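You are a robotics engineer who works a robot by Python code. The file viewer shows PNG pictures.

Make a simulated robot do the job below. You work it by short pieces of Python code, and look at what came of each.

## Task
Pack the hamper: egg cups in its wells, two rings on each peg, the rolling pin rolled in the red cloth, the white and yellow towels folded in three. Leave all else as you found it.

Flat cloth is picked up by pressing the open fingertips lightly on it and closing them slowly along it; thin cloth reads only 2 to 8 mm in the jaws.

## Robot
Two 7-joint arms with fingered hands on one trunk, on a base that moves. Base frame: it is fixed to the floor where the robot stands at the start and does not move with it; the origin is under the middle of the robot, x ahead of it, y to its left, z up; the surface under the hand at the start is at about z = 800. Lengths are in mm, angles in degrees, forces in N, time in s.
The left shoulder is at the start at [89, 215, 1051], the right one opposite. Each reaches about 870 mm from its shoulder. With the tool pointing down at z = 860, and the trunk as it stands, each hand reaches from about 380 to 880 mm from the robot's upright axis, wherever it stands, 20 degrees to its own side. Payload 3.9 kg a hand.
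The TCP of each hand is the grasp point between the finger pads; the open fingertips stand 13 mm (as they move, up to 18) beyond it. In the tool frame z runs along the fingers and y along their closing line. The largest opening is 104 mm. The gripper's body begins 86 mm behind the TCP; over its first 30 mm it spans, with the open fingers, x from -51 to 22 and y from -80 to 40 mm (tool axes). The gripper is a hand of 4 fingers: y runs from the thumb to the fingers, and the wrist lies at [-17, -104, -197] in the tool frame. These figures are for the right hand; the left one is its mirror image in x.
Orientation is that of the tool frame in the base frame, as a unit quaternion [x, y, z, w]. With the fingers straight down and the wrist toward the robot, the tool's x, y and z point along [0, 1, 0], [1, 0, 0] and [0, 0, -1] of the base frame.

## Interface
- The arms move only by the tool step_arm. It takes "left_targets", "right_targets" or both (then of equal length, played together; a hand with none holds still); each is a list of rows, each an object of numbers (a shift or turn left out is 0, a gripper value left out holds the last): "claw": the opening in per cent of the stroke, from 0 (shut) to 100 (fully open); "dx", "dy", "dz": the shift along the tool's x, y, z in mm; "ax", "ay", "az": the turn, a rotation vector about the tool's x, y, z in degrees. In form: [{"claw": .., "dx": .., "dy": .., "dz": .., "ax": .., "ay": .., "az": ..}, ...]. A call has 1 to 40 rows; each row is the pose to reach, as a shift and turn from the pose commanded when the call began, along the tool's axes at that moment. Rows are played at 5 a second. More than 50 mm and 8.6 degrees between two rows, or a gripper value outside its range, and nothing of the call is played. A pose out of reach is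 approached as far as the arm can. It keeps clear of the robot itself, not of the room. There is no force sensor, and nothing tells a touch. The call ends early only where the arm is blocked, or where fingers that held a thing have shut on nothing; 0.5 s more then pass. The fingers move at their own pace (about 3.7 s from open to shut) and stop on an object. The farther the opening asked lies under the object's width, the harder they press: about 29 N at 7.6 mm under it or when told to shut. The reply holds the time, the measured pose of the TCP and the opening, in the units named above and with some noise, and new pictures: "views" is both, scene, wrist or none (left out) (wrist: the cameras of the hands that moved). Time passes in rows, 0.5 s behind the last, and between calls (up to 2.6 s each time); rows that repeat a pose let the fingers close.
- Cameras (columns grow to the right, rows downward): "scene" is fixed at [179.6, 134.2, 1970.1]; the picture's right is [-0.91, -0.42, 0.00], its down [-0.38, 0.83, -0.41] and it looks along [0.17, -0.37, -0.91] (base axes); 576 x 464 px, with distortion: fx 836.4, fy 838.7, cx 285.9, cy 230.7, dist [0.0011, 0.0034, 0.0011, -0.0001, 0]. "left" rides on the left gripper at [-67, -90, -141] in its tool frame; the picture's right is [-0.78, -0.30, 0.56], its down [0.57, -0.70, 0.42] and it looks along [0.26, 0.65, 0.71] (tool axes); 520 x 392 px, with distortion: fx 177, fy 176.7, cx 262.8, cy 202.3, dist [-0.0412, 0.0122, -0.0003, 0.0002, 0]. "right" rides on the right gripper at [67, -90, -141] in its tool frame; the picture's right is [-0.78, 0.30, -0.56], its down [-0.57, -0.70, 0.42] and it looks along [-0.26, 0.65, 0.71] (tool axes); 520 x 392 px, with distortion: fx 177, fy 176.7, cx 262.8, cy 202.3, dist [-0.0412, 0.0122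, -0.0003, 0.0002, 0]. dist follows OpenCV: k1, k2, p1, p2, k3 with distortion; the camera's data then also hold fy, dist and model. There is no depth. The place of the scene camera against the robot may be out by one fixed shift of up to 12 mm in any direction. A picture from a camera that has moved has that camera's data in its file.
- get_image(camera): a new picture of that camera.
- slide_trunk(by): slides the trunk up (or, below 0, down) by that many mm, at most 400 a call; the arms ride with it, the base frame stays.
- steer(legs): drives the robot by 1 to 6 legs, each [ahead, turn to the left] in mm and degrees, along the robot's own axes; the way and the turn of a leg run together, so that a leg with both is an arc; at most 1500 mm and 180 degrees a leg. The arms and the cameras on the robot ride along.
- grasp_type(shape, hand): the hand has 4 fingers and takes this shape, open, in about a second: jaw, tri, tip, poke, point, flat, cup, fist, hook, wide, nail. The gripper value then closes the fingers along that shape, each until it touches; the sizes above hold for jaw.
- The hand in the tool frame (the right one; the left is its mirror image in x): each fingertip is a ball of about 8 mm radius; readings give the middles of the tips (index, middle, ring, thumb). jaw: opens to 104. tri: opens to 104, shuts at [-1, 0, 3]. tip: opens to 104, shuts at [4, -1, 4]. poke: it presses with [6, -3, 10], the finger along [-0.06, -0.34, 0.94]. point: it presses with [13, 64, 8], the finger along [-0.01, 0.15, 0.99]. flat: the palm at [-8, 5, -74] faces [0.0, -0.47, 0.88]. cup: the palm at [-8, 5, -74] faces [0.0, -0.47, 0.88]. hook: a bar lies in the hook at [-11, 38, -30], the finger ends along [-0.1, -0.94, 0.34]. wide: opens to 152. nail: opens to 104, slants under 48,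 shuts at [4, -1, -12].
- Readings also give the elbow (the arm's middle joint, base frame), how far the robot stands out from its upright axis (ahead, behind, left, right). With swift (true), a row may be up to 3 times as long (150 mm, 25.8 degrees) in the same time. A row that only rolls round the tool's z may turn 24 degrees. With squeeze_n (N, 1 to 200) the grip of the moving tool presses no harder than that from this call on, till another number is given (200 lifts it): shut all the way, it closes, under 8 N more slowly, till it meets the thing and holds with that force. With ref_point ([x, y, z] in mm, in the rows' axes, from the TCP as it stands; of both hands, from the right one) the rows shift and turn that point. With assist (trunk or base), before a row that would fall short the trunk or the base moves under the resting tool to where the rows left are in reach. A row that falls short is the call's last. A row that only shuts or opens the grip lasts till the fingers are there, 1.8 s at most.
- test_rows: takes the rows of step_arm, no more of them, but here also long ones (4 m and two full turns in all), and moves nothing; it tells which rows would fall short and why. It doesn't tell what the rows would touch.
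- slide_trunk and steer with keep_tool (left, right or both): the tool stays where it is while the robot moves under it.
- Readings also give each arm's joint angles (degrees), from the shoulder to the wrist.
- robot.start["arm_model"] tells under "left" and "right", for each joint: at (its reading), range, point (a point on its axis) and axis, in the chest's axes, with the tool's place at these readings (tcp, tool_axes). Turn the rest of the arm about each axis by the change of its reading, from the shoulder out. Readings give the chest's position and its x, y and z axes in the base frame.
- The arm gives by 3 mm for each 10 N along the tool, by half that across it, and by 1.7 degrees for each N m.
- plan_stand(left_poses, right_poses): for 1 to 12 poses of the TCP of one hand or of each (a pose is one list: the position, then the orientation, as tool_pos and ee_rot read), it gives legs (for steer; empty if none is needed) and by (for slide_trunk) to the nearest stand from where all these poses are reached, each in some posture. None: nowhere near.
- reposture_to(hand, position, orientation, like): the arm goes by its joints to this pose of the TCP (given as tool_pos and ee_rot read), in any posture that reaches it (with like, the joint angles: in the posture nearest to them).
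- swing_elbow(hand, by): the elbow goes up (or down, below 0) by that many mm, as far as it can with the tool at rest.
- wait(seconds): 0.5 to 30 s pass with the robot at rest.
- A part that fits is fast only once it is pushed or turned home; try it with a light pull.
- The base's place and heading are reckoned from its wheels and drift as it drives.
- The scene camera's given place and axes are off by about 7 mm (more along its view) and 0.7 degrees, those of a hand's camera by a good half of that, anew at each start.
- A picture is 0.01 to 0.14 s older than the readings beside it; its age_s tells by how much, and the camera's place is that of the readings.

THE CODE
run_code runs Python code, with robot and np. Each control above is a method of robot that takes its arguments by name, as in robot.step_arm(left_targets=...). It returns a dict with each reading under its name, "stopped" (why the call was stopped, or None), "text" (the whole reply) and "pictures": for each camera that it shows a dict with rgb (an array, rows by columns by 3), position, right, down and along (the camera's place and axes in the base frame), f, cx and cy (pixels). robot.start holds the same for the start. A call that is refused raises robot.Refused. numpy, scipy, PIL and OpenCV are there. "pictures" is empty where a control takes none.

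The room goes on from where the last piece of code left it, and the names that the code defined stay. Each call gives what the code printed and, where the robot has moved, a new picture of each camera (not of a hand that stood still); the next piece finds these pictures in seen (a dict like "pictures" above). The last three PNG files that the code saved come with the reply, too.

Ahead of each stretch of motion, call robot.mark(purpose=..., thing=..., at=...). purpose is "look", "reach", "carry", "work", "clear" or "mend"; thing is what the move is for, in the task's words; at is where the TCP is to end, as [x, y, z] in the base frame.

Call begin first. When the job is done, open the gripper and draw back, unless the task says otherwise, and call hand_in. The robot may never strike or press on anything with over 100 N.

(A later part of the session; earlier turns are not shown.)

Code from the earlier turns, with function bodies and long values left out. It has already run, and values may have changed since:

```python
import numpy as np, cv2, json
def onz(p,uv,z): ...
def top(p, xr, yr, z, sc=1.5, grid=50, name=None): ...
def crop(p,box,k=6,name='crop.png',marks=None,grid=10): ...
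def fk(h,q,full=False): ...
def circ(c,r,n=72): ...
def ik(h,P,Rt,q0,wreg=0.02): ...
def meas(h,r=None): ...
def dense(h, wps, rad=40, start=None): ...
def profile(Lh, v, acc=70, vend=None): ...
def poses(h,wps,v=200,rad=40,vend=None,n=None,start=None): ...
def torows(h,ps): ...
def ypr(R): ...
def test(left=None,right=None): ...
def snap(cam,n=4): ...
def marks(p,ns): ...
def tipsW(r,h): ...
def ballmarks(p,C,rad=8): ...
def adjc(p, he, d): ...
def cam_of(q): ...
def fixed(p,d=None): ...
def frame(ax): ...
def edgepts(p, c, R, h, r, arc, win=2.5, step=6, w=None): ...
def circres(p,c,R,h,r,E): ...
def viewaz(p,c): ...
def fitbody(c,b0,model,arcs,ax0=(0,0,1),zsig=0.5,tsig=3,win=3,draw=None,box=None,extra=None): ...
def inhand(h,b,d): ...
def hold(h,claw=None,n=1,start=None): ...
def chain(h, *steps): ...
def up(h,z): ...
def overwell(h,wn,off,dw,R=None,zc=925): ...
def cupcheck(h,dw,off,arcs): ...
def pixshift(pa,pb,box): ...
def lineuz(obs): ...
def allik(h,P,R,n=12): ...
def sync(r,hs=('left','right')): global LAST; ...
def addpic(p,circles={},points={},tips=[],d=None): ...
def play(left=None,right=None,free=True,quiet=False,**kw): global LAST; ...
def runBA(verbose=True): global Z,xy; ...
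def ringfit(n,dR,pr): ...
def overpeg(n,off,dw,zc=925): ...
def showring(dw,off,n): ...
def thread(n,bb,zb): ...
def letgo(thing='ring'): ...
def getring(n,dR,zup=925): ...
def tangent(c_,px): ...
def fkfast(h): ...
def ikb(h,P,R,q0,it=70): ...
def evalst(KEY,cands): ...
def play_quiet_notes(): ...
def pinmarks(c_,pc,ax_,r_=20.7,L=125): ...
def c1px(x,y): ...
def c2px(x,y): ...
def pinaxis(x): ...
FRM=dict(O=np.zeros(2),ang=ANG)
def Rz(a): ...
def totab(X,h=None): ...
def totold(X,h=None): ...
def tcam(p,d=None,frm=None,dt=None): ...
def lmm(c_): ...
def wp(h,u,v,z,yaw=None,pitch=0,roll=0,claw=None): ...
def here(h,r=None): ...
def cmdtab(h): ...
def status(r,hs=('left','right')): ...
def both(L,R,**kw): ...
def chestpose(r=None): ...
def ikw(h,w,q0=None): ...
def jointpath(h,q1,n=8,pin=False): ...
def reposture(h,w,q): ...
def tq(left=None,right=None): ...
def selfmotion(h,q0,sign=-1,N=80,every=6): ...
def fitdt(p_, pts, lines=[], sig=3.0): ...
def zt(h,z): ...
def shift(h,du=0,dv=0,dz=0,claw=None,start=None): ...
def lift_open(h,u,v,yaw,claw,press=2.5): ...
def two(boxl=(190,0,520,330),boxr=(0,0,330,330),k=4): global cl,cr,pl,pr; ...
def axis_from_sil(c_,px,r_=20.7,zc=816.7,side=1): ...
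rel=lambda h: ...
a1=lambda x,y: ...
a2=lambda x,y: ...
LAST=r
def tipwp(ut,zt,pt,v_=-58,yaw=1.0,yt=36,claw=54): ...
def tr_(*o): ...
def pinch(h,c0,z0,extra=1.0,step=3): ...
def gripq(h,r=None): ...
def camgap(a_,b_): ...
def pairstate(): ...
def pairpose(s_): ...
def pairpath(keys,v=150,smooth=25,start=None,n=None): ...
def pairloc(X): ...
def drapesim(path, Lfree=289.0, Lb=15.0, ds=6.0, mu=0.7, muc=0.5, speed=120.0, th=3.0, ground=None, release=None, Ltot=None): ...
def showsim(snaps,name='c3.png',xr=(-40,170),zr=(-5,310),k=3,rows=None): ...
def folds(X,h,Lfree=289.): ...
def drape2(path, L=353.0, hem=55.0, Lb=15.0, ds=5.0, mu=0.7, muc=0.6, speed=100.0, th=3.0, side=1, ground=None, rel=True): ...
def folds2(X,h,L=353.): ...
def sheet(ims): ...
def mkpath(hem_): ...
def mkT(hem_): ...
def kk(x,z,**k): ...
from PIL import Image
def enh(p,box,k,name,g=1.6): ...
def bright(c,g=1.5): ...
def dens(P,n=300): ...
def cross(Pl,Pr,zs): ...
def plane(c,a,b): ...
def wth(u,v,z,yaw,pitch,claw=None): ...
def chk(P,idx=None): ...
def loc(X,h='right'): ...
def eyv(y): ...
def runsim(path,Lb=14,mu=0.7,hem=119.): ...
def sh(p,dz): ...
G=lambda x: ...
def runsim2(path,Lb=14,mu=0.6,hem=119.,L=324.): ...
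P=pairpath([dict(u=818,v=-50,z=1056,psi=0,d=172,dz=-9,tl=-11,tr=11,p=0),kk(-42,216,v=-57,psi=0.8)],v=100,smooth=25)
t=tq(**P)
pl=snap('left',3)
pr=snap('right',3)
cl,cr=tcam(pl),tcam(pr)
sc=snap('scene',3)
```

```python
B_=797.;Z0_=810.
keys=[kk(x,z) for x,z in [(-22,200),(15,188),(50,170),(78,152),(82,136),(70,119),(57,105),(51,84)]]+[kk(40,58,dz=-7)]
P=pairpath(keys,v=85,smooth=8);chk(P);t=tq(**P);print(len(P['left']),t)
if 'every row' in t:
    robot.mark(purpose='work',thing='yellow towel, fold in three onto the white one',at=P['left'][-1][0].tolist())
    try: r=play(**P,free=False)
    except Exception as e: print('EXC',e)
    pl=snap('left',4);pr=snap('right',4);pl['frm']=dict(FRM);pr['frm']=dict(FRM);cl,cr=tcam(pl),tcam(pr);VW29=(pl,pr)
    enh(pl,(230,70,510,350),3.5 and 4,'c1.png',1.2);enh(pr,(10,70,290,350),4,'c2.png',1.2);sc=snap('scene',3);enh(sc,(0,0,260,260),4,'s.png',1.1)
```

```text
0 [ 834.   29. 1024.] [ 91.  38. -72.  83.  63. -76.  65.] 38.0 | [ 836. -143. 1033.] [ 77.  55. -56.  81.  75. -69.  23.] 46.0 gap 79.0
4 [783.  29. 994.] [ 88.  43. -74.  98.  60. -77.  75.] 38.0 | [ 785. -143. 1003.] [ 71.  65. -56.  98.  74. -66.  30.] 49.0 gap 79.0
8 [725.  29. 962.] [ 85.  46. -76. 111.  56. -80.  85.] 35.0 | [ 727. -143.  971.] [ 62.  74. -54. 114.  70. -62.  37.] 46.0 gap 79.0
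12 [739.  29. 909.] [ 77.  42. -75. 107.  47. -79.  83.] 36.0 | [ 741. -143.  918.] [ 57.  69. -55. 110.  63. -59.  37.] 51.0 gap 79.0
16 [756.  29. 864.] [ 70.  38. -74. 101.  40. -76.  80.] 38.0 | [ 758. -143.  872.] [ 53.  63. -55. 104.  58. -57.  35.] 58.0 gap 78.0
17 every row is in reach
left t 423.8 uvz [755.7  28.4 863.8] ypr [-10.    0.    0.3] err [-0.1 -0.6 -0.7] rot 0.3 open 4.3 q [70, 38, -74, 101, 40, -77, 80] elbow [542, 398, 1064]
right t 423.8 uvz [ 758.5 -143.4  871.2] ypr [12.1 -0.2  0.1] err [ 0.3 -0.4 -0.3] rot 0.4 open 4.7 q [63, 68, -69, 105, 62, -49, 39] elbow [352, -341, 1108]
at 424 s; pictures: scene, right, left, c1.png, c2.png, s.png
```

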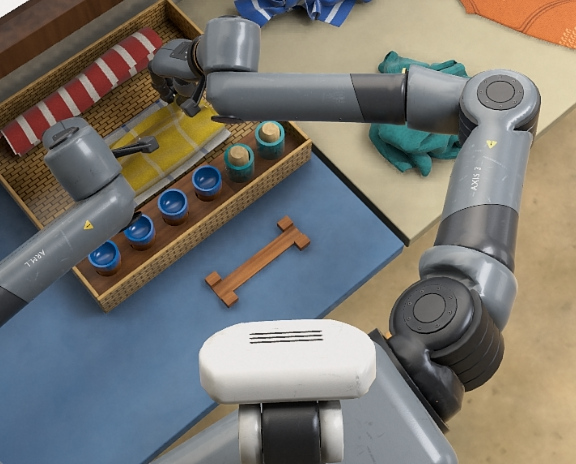

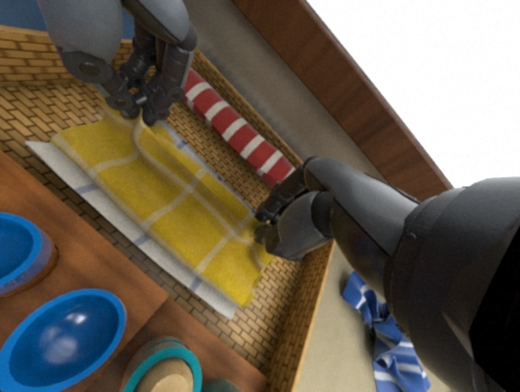

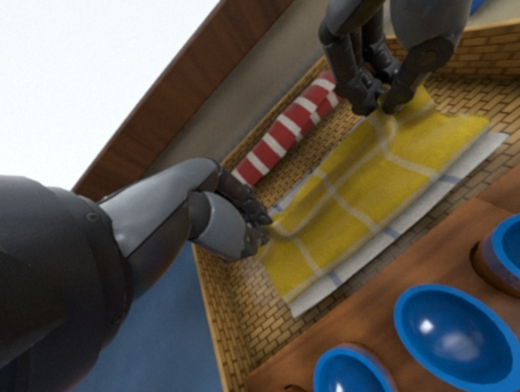

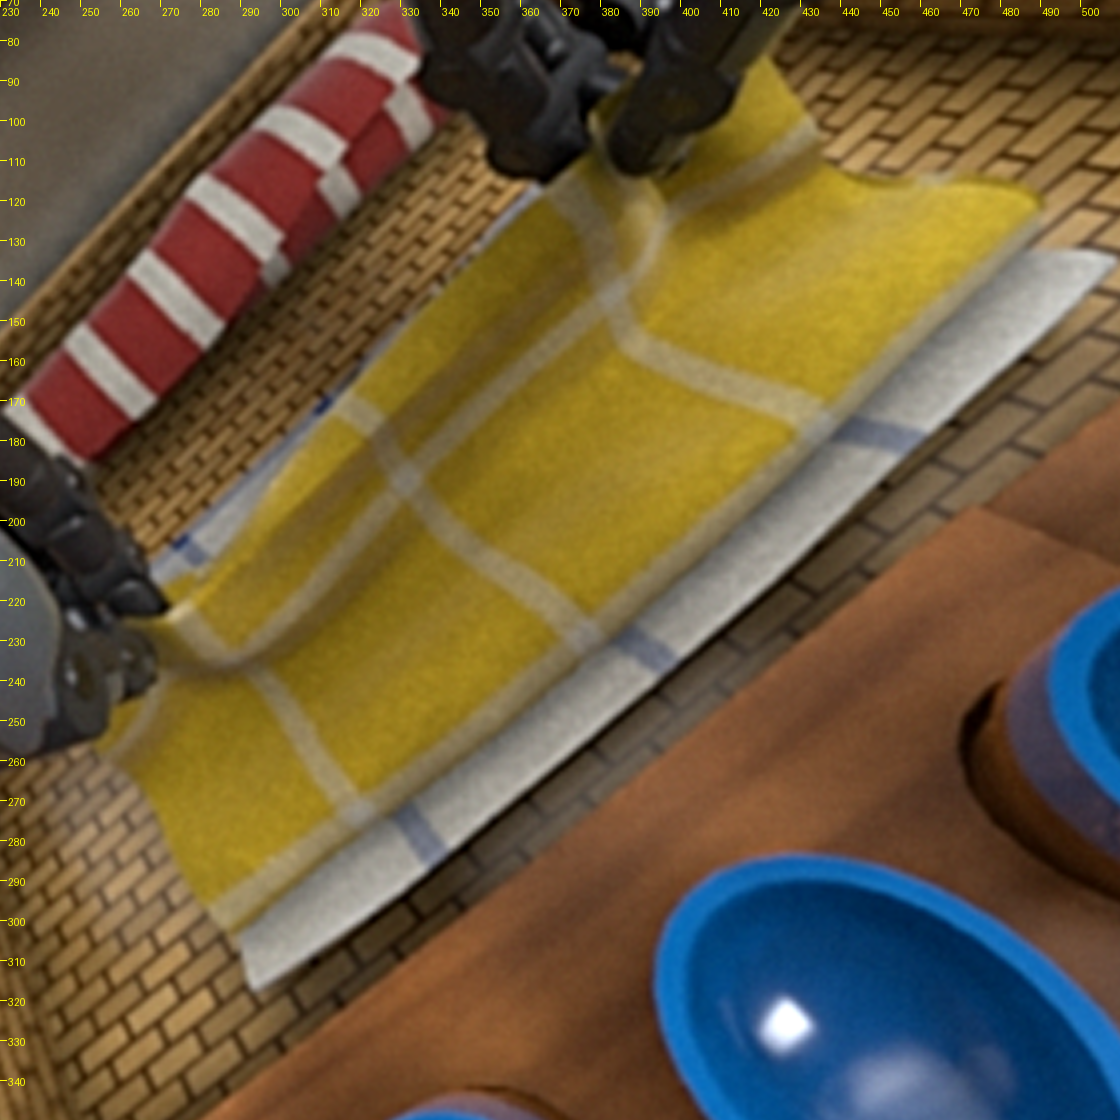

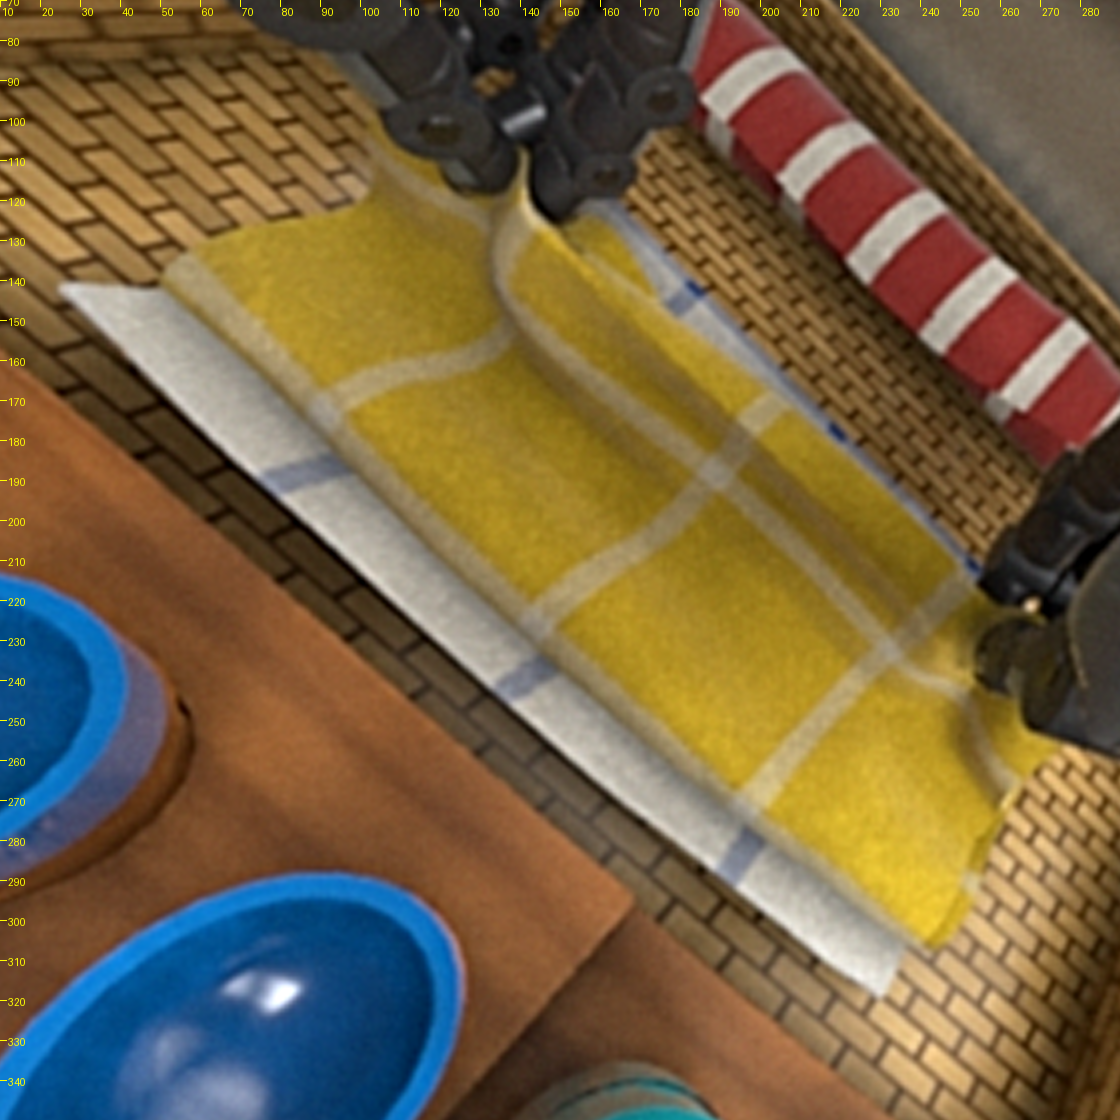

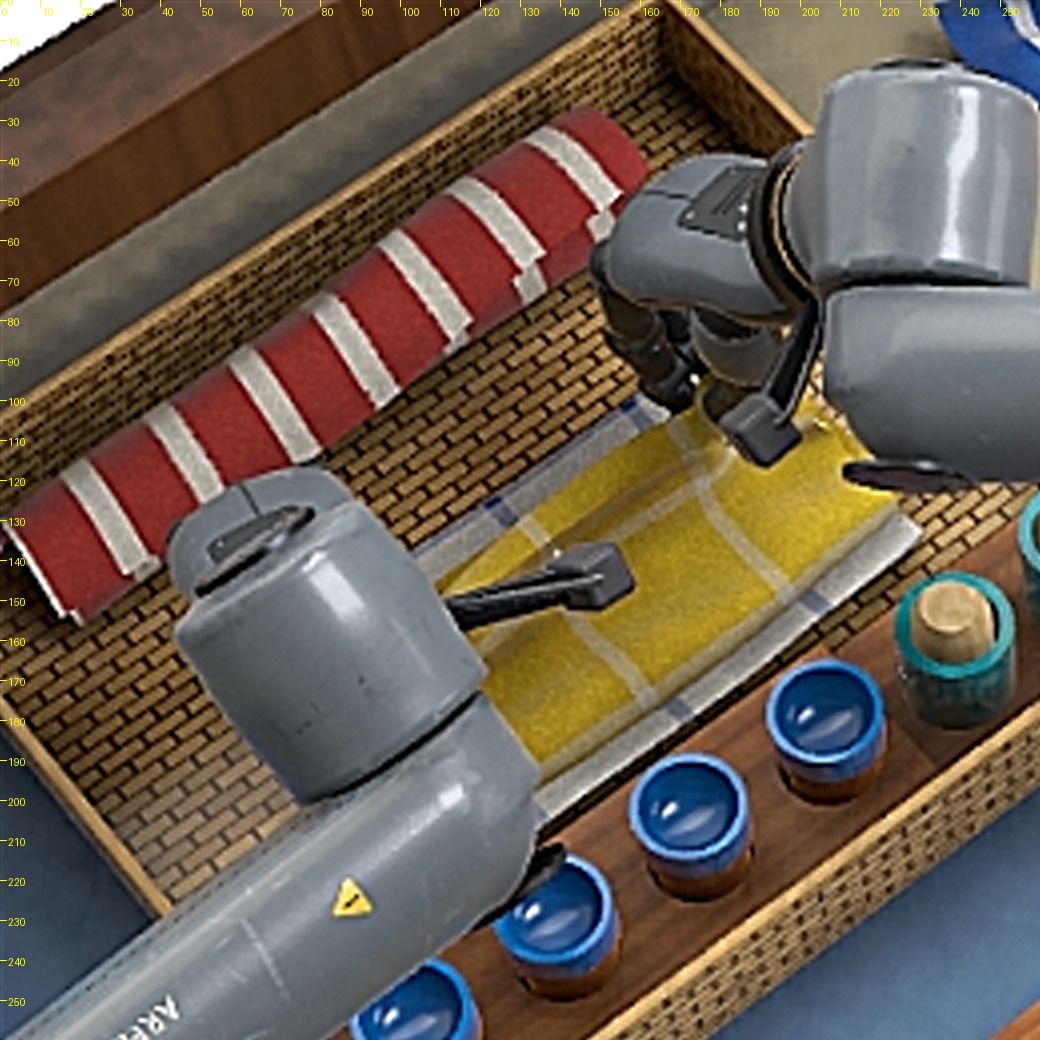

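```python
for nm,a,b in [('L2',(319,272.5),(90,172)),('M2',(375,228),(143,224)),('R2',(433,175),(197,271.5)),('L3',(288,236),(135,140)),('M3',(331.5,189.5),(188,187)),('R3',(382,146),(231.5,233)),('cL',(287,303),(50,141)),('cR',(491,121),(245,307)),('wL',(293,318),(24,141)),('wR',(510,134),(231,319)),('crestM',(314,171),(205,169))]:
    print(nm,end=' ');tr_((cl,a),(cr,b))
print(onz(cr,np.array([(160,123),(175,143)]),815).round(1),onz(cl,np.array([(277,213)]),815).round(1))
print(pairstate())
```

```text
L2 [706.9  13.5 818.5] [0.5 0.5]
M2 [705.1 -54.8 817.4] [0.5 0.5]
R2 [ 707.7 -126.4  812.5] [1.1 1.1]
L3 [749.1  12.2 842.2] [1.2 1.2]
M3 [758.4 -54.8 834.7] [0.3 0.3]
R3 [ 761.4 -126.5  823.7] [0.1 0.1]
cL [707.5  65.4 804.6] [0.9 0.9]
cR [ 713.5 -196.5  806.9] [0.1 0.1]
wL [691.2  63.7 813.5] [0.3 0.3]
wR [ 696.1 -190.2  803.9] [0.7 0.7]
crestM [776.2 -54.6 856. ] [0.4 0.4]
[[809.5  41.3 815. ]
 [803.6   7.8 815. ]] [[801.6  10.8 815. ]]
{'u': np.float64(757.0000000000002), 'v': np.float64(-57.000000000000014), 'z': np.float64(868.0), 'psi': np.float64(0.7999999999999594), 'd': np.float64(172.0000000000001), 'dz': np.float64(-7.0), 'tl': np.float64(-10.99999999999997), 'tr': np.float64(11.000000000000048), 'pl': np.float64(-0.0), 'pr': np.float64(-0.0), 'cl': np.float64(0.0), 'cr': np.float64(0.0)}
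at 424 s; pictures: none, as the robot has not moved
```

```python
P1=pairpath([dict(u=772,z=846,psi=2,dz=-5.5),dict(u=780,z=833,psi=2.5,dz=-4.5)],v=60,smooth=8)
S_={**pairstate(),'u':780,'z':833,'psi':2.5,'dz':-4.5}
rel=[(782,834,12),(788,836,20),(795,838,28),(802,840,34),(809,842,36),(815,845,36),(817,853,36)]
P2={'left':[],'right':[]}
for u_,z_,c in rel:
    a,b=pairpose({**S_,'u':u_,'z':z_,'cl':float(c),'cr':float(c)});P2['left'].append(a);P2['right'].append(b)
P3=pairpath([dict(u=812,z=880),dict(u=785,z=925,d=200,tl=-10,tr=10,psi=0)],v=110,start={**S_,'u':817,'z':853,'cl':36.,'cr':36.},smooth=15)
P={h:P2[h]+P3[h] for h in P2};print(tq(**{h:P1[h]+P[h] for h in P}),min(camgap(a,b)[0] for a,b in zip(P['left'],P['right'])))
try: r=play(**P1,free=False)
except Exception as e: print('EXC',e)
pl=snap('left',4);pr=snap('right',4);pl['frm']=dict(FRM);pr['frm']=dict(FRM);cl,cr=tcam(pl),tcam(pr);VW30=(pl,pr)
enh(pl,(230,70,510,350),4,'c1.png',1.2);enh(pr,(10,70,290,350),4,'c2.png',1.2)
```

```text
every row is in reach 78.0
left t 425.7 uvz [775.8  28.4 830.4] ypr [-8.3 -0.   0. ] err [-0.4 -0.5 -0.4] rot 0.2 open 4.3 q [69, 35, -76, 94, 38, -72, 81] elbow [542, 388, 1052]
right t 425.7 uvz [ 783.8 -143.8  834.9] ypr [13.5 -0.   0. ] err [ 0.1 -0.8 -0.4] rot 0.0 open 4.7 q [62, 62, -71, 96, 62, -46, 35] elbow [372, -325, 1087]
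at 426 s; pictures: scene, right, left, c1.png, c2.png
```

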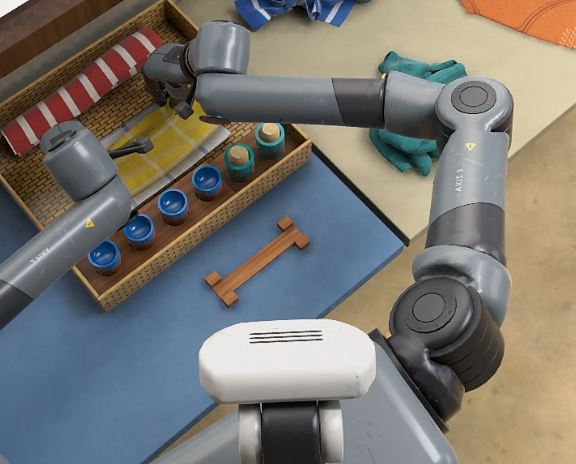

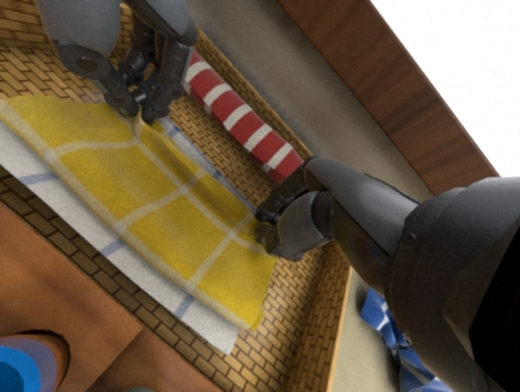

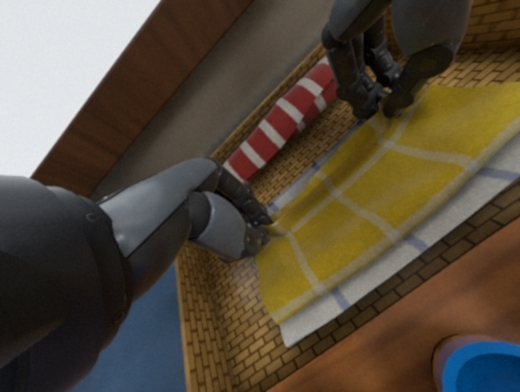

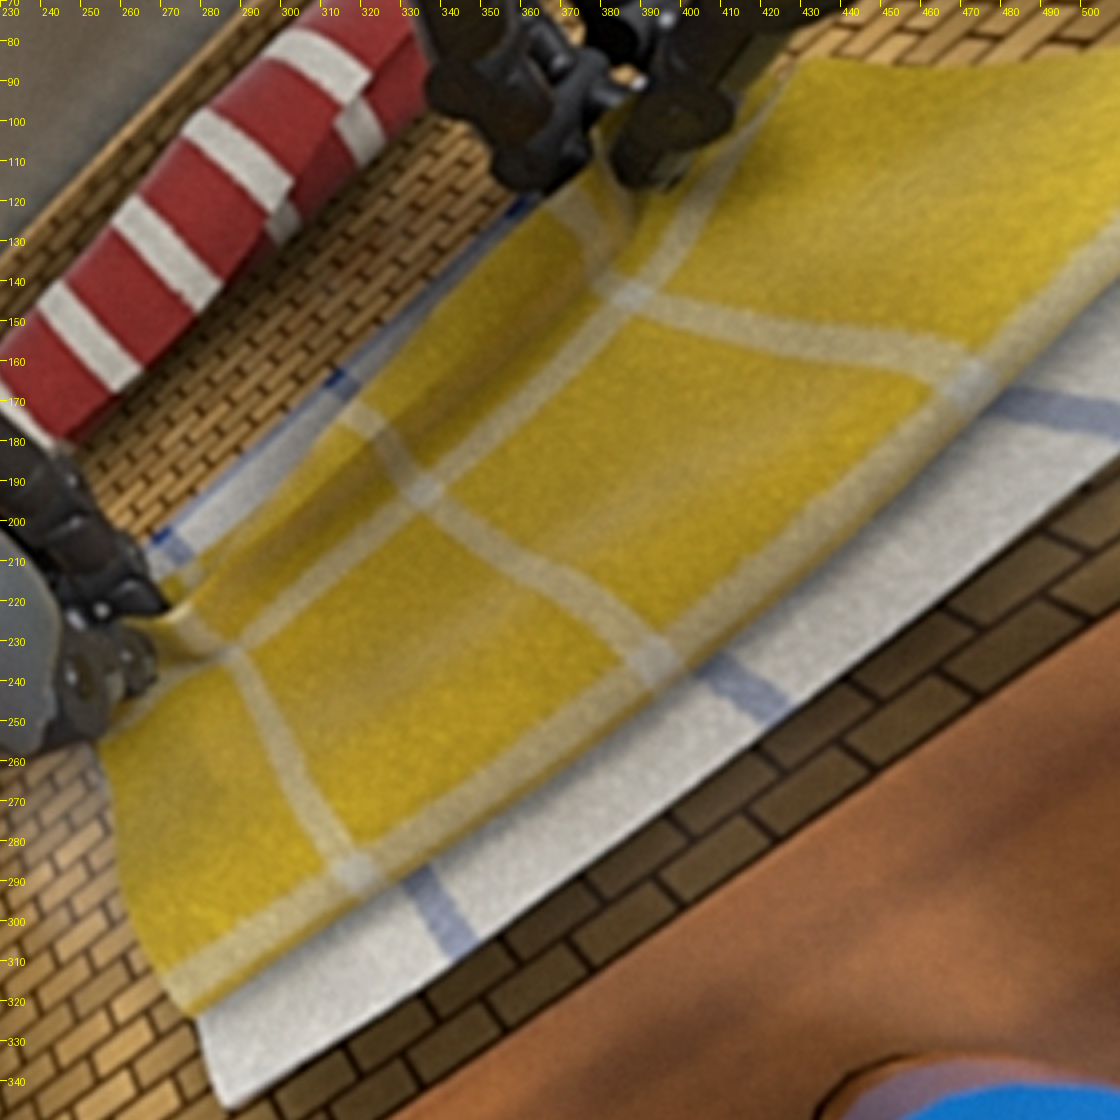

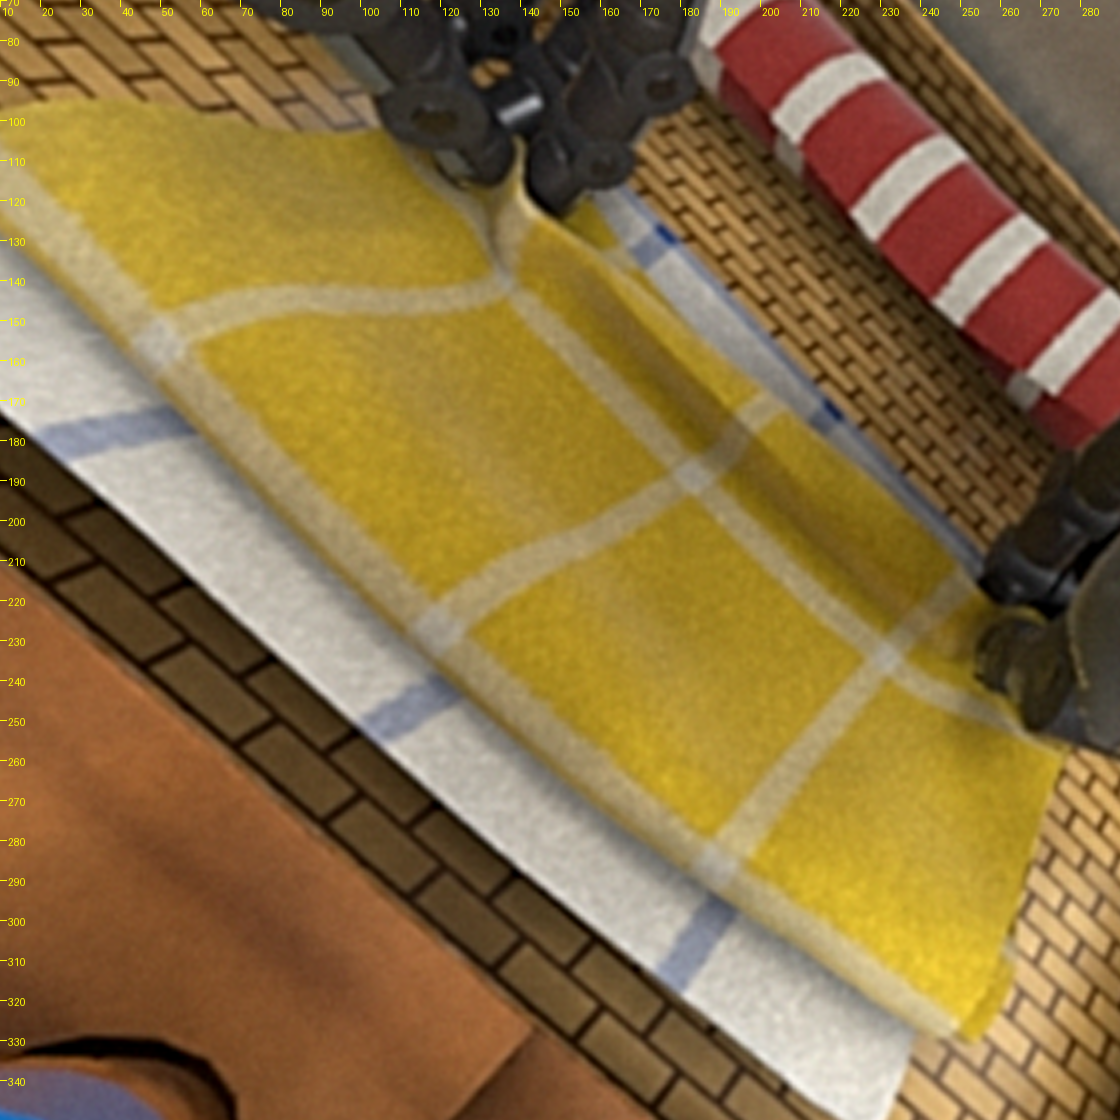

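```python
robot.mark(purpose='clear',thing='yellow towel',at=P['left'][-1][0].tolist())
r=play(**P)
pl=snap('left',6);pr=snap('right',6);pl['frm']=dict(FRM);pr['frm']=dict(FRM);cl,cr=tcam(pl),tcam(pr);VW31=(pl,pr)
enh(pl,(230,90,520,380),4,'c1.png',1.2);enh(pr,(0,90,290,380),4,'c2.png',1.2);sc=snap('scene',4);enh(sc,(0,0,260,260),4,'s.png',1.1)
```

```text
left t 429.5 uvz [785.1  42.7 922.1] ypr [-9.9 -0.1 -0.1] err [ 0.1 -0.3 -0.6] rot 0.2 open 36.7 q [74, 40, -70, 99, 47, -78, 74] elbow [546, 403, 1093]
right t 429.5 uvz [ 784.7 -157.6  927.4] ypr [10.   0.1  0.3] err [-0.3 -0.6  0.2] rot 0.4 open 35.5 q [69, 67, -67, 99, 70, -54, 35] elbow [365, -334, 1128]
at 429 s; pictures: scene, right, left, c1.png, c2.png, s.png
```

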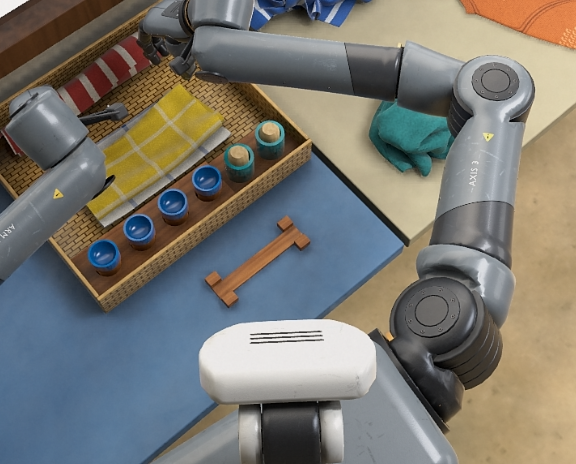

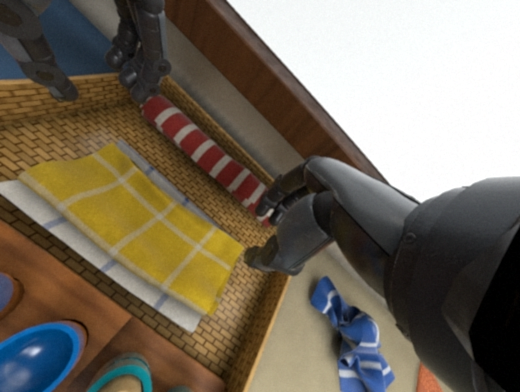

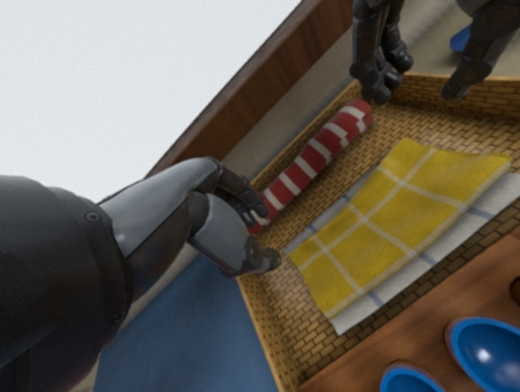

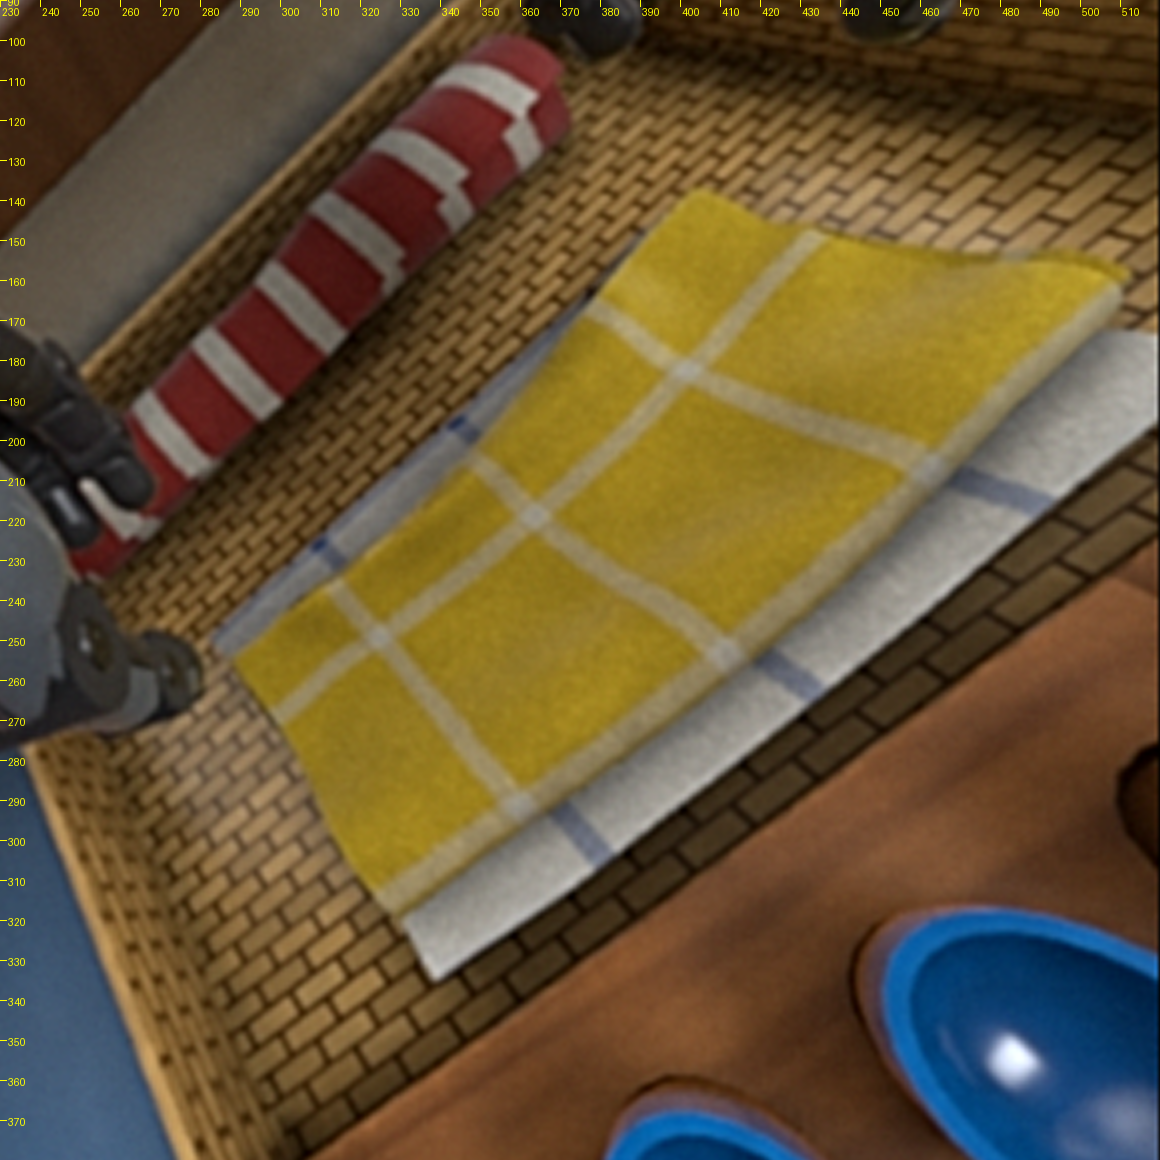

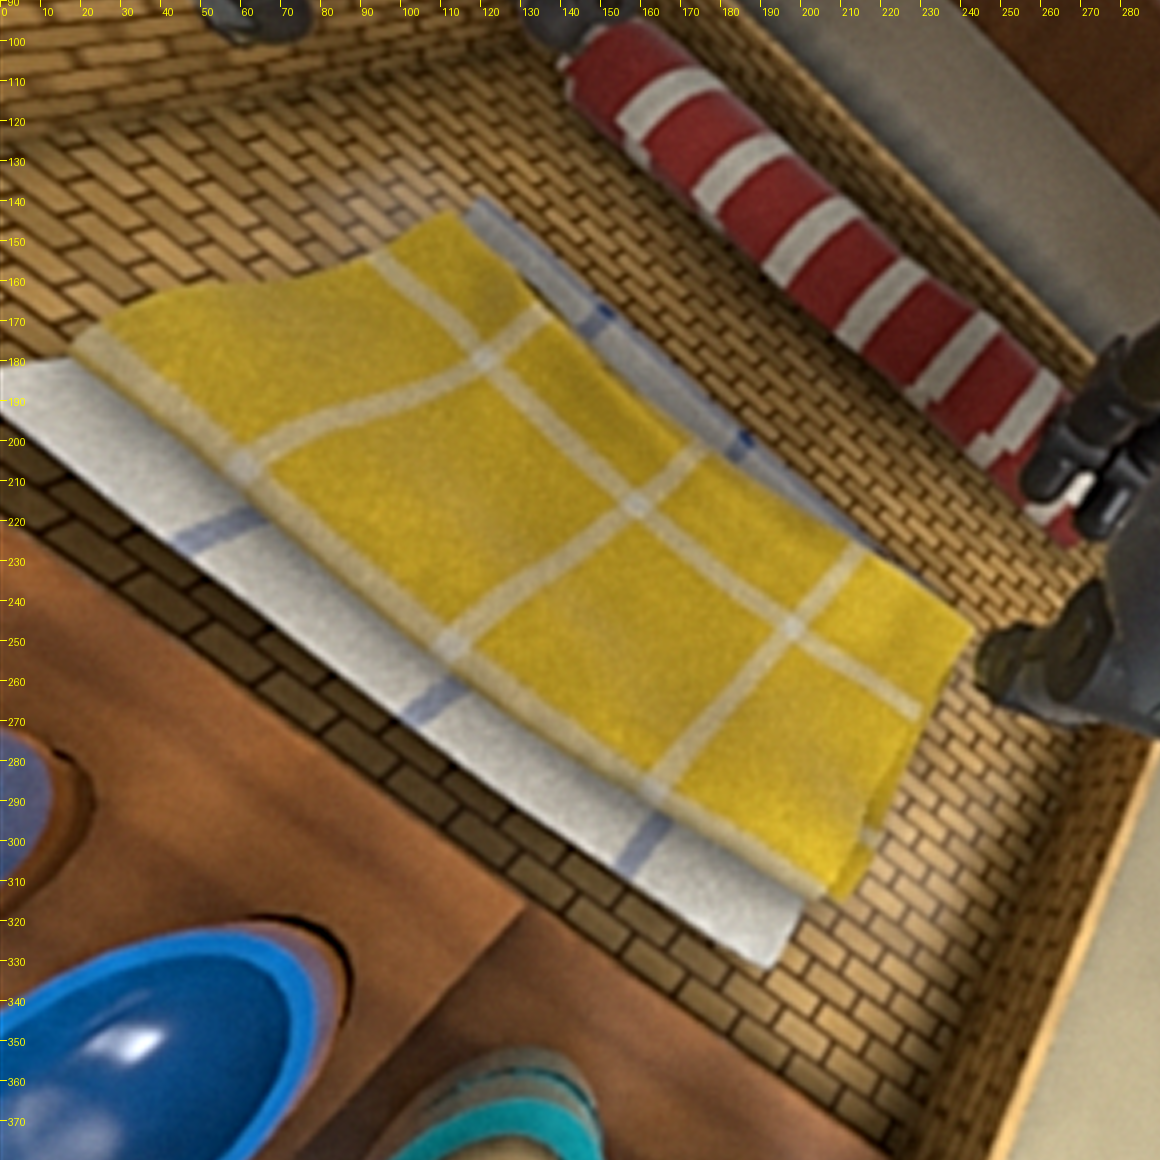

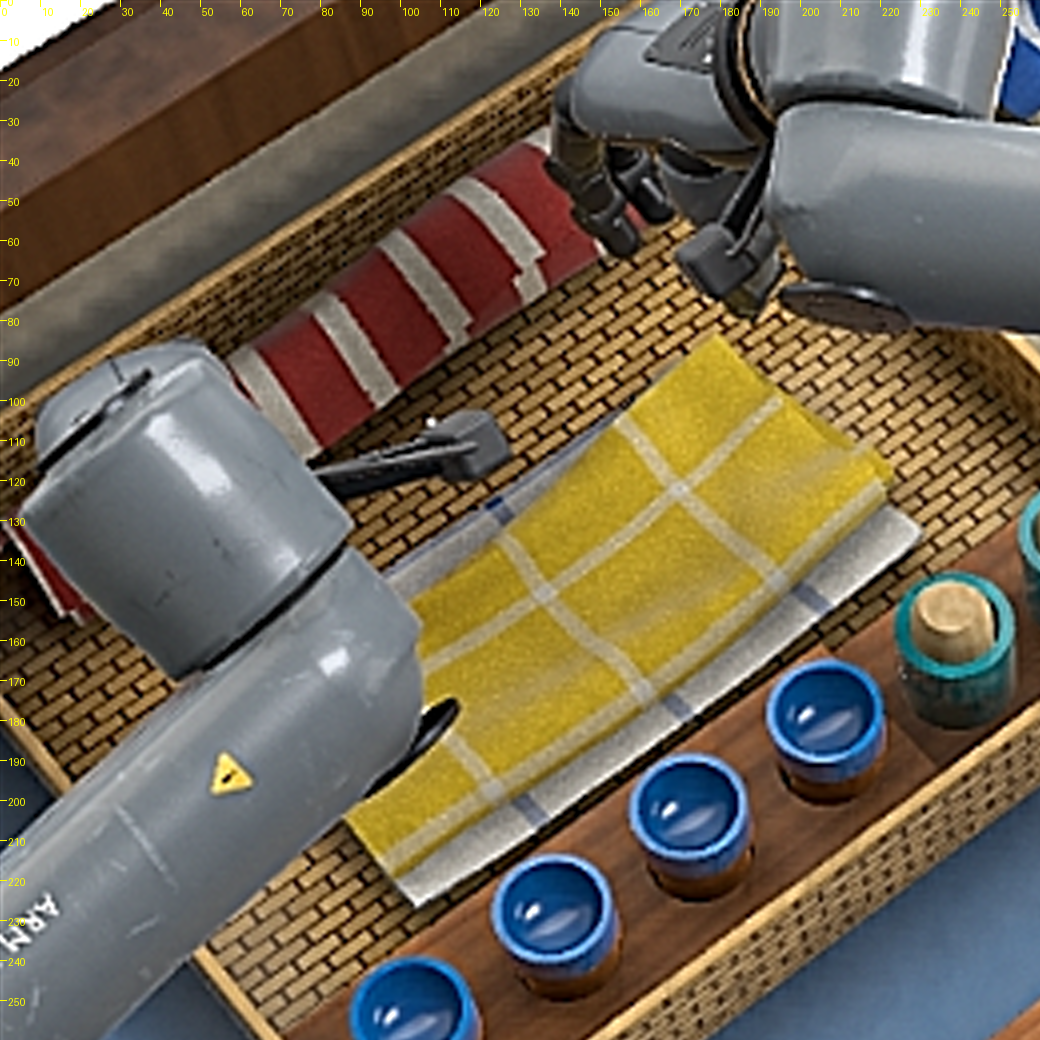

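```python
Y={}
for nm,a,b in [('L2',(359.5,291),(61,206.5)),('M2',(411.5,253),(113.5,251.5)),('R2',(462.5,207.5),(163,286.5)),('L3',(324.5,249),(121,179.5)),('M3',(363.5,218.5),(159,216)),('R3',(401.5,182.5),(198,246.5)),('Lf',(312.5,236),(137,167)),('Mf',(347.5,203),(174.5,201)),('Rf',(378,165.5),(215.5,226)),('cfL',(287.5,254),(112.5,142)),('cfR',(404,136),(243.5,247)),('cnL',(329,319.5),(17,177)),('cnR',(511,162),(206,314)),('EL3',(300,269),(94,154)),('ER3',(434,148),(229.5,268)),('wFL',(310,226),(151,168)),('wFM',(344,196.5),(186,199.5)),('peekR',(483,153),(219,299))]:
    print(nm,end=' ');Y[nm]=tr_((cl,a),(cr,b))
for a,b in [('L2','L3'),('M2','M3'),('R2','R3'),('L3','Lf'),('M3','Mf'),('R3','Rf'),('EL3','cfL'),('ER3','cfR'),('cnL','cfL'),('cnR','cfR'),('cnL','cnR')]: print(a,b,np.linalg.norm(Y[a]-Y[b]).round(1))
Image.fromarray(np.hstack([np.array(top(bright(c,1.15),(670,850),(-215,95),812,3,grid=20)) for c in (cl,cr)])).save('y.png')
```

```text
L2 [711.   14.  815.2] [0.5 0.5]
M2 [709.1 -56.8 810.5] [0.6 0.6]
R2 [ 711.7 -125.1  815.6] [0.7 0.7]
L3 [776.9  13.4 807. ] [0.2 0.2]
M3 [775.8 -55.2 800.4] [0.3 0.3]
R3 [ 779.4 -125.6  798.8] [0.2 0.2]
Lf [800.   13.5 817. ] [0.8 0.8]
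Mf [801.3 -55.2 815.7] [0.5 0.5]
Rf [ 814.2 -123.9  815.1] [0.6 0.6]
cfL [803.4  59.7 818.3] [0.2 0.2]
cfR [ 822.  -181.3  811.5] [0.2 0.2]
cnL [708.2  64.6 809.7] [0.1 0.1]
cnR [ 716.5 -187.6  816.1] [0.9 0.9]
EL3 [777.5  59.1 809.3] [0.3 0.3]
ER3 [ 782.4 -182.5  806.7] [0.1 0.1]
wFL [818.6   6.8 808.2] [0.1 0.1]
wFM [819.8 -62.  804.5] [0.7 0.7]
peekR [ 740.2 -193.8  809.2] [0.7 0.7]
L2 L3 66.5
M2 M3 67.5
R2 R3 69.7
L3 Lf 25.1
M3 Mf 29.8
R3 Rf 38.5
EL3 cfL 27.4
ER3 cfR 40.0
cnL cfL 95.6
cnR cfR 105.8
cnL cnR 252.4
at 429 s; pictures: y.png
```

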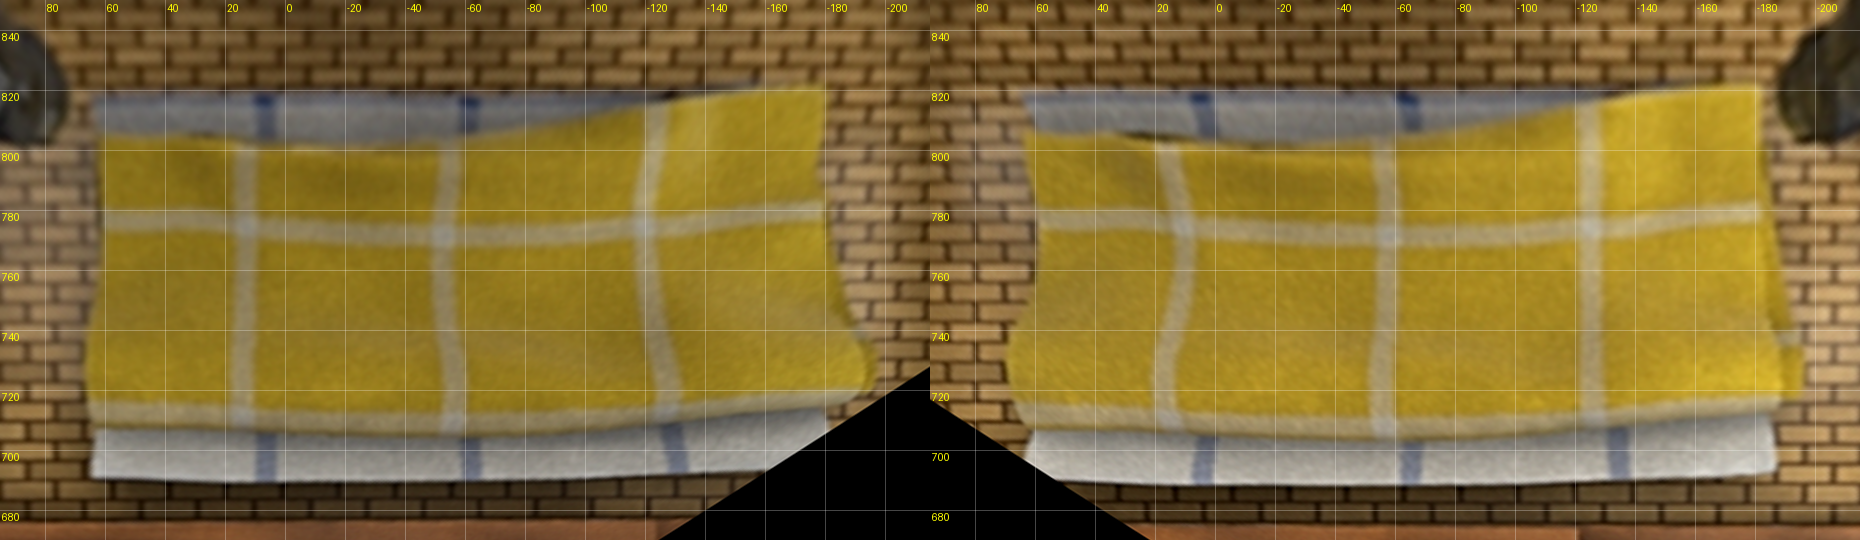

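```python
L_=poses('left',[wp('left',735,110,985,-10,claw=70),wp('left',600,260,1030,-10,claw=100)],v=170)
R_=poses('right',[wp('right',735,-215,990,0,claw=70),wp('right',620,-340,1040,-25,claw=100)],v=170)
print(ikw('left',L_[-1]),ikw('right',R_[-1]),len(L_),len(R_));t=tq(L_,R_);print(t)
if 'every row' in t:
    robot.mark(purpose='clear',thing='hamper',at=L_[-1][0].tolist())
    r=play(left=L_,right=R_)
```

```text
(array([ 29., 102.,  -7., 144.,  80., -74.,  71.]), np.float64(-23.0), array([ 335.,  613., 1193.])) (array([ 45., 110., -37., 122.,  81., -63.,  56.]), np.float64(32.0), array([ 175., -368., 1220.])) 12 11
left hand would fall short: row 10, 11, 12 (row 10: joint 4, 6 at its end (1 is at the shoulder); short by 11.0 mm and 0.0 degrees; another posture of the arm reaches the last pose; with assist the robot looks for a place from which the rows are in reach)
at 429 s; pictures: scene
```

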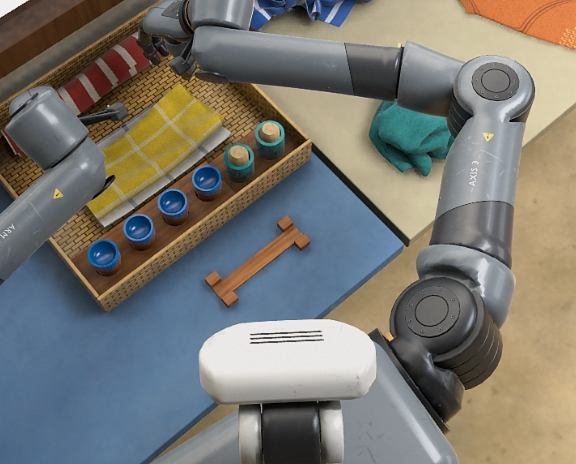

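```python
sc=snap('scene',6);s0=robot.start['pictures']['scene']['rgb']
Image.fromarray(np.hstack([s0,sc['rgb']])).resize((1900,765),Image.LANCZOS).save('s.png')
enh(sc,(0,0,320,320),3,'c2.png',1.1)
pl=snap('left',4);pl['frm']=dict(FRM);cl=tcam(pl);crop(pl,(200,0,520,260),3,'c1.png')
print(LAST['left_opening'],LAST['right_opening'])
```

```text
36.7 35.5
at 429 s; pictures: s.png, c2.png, c1.png
```

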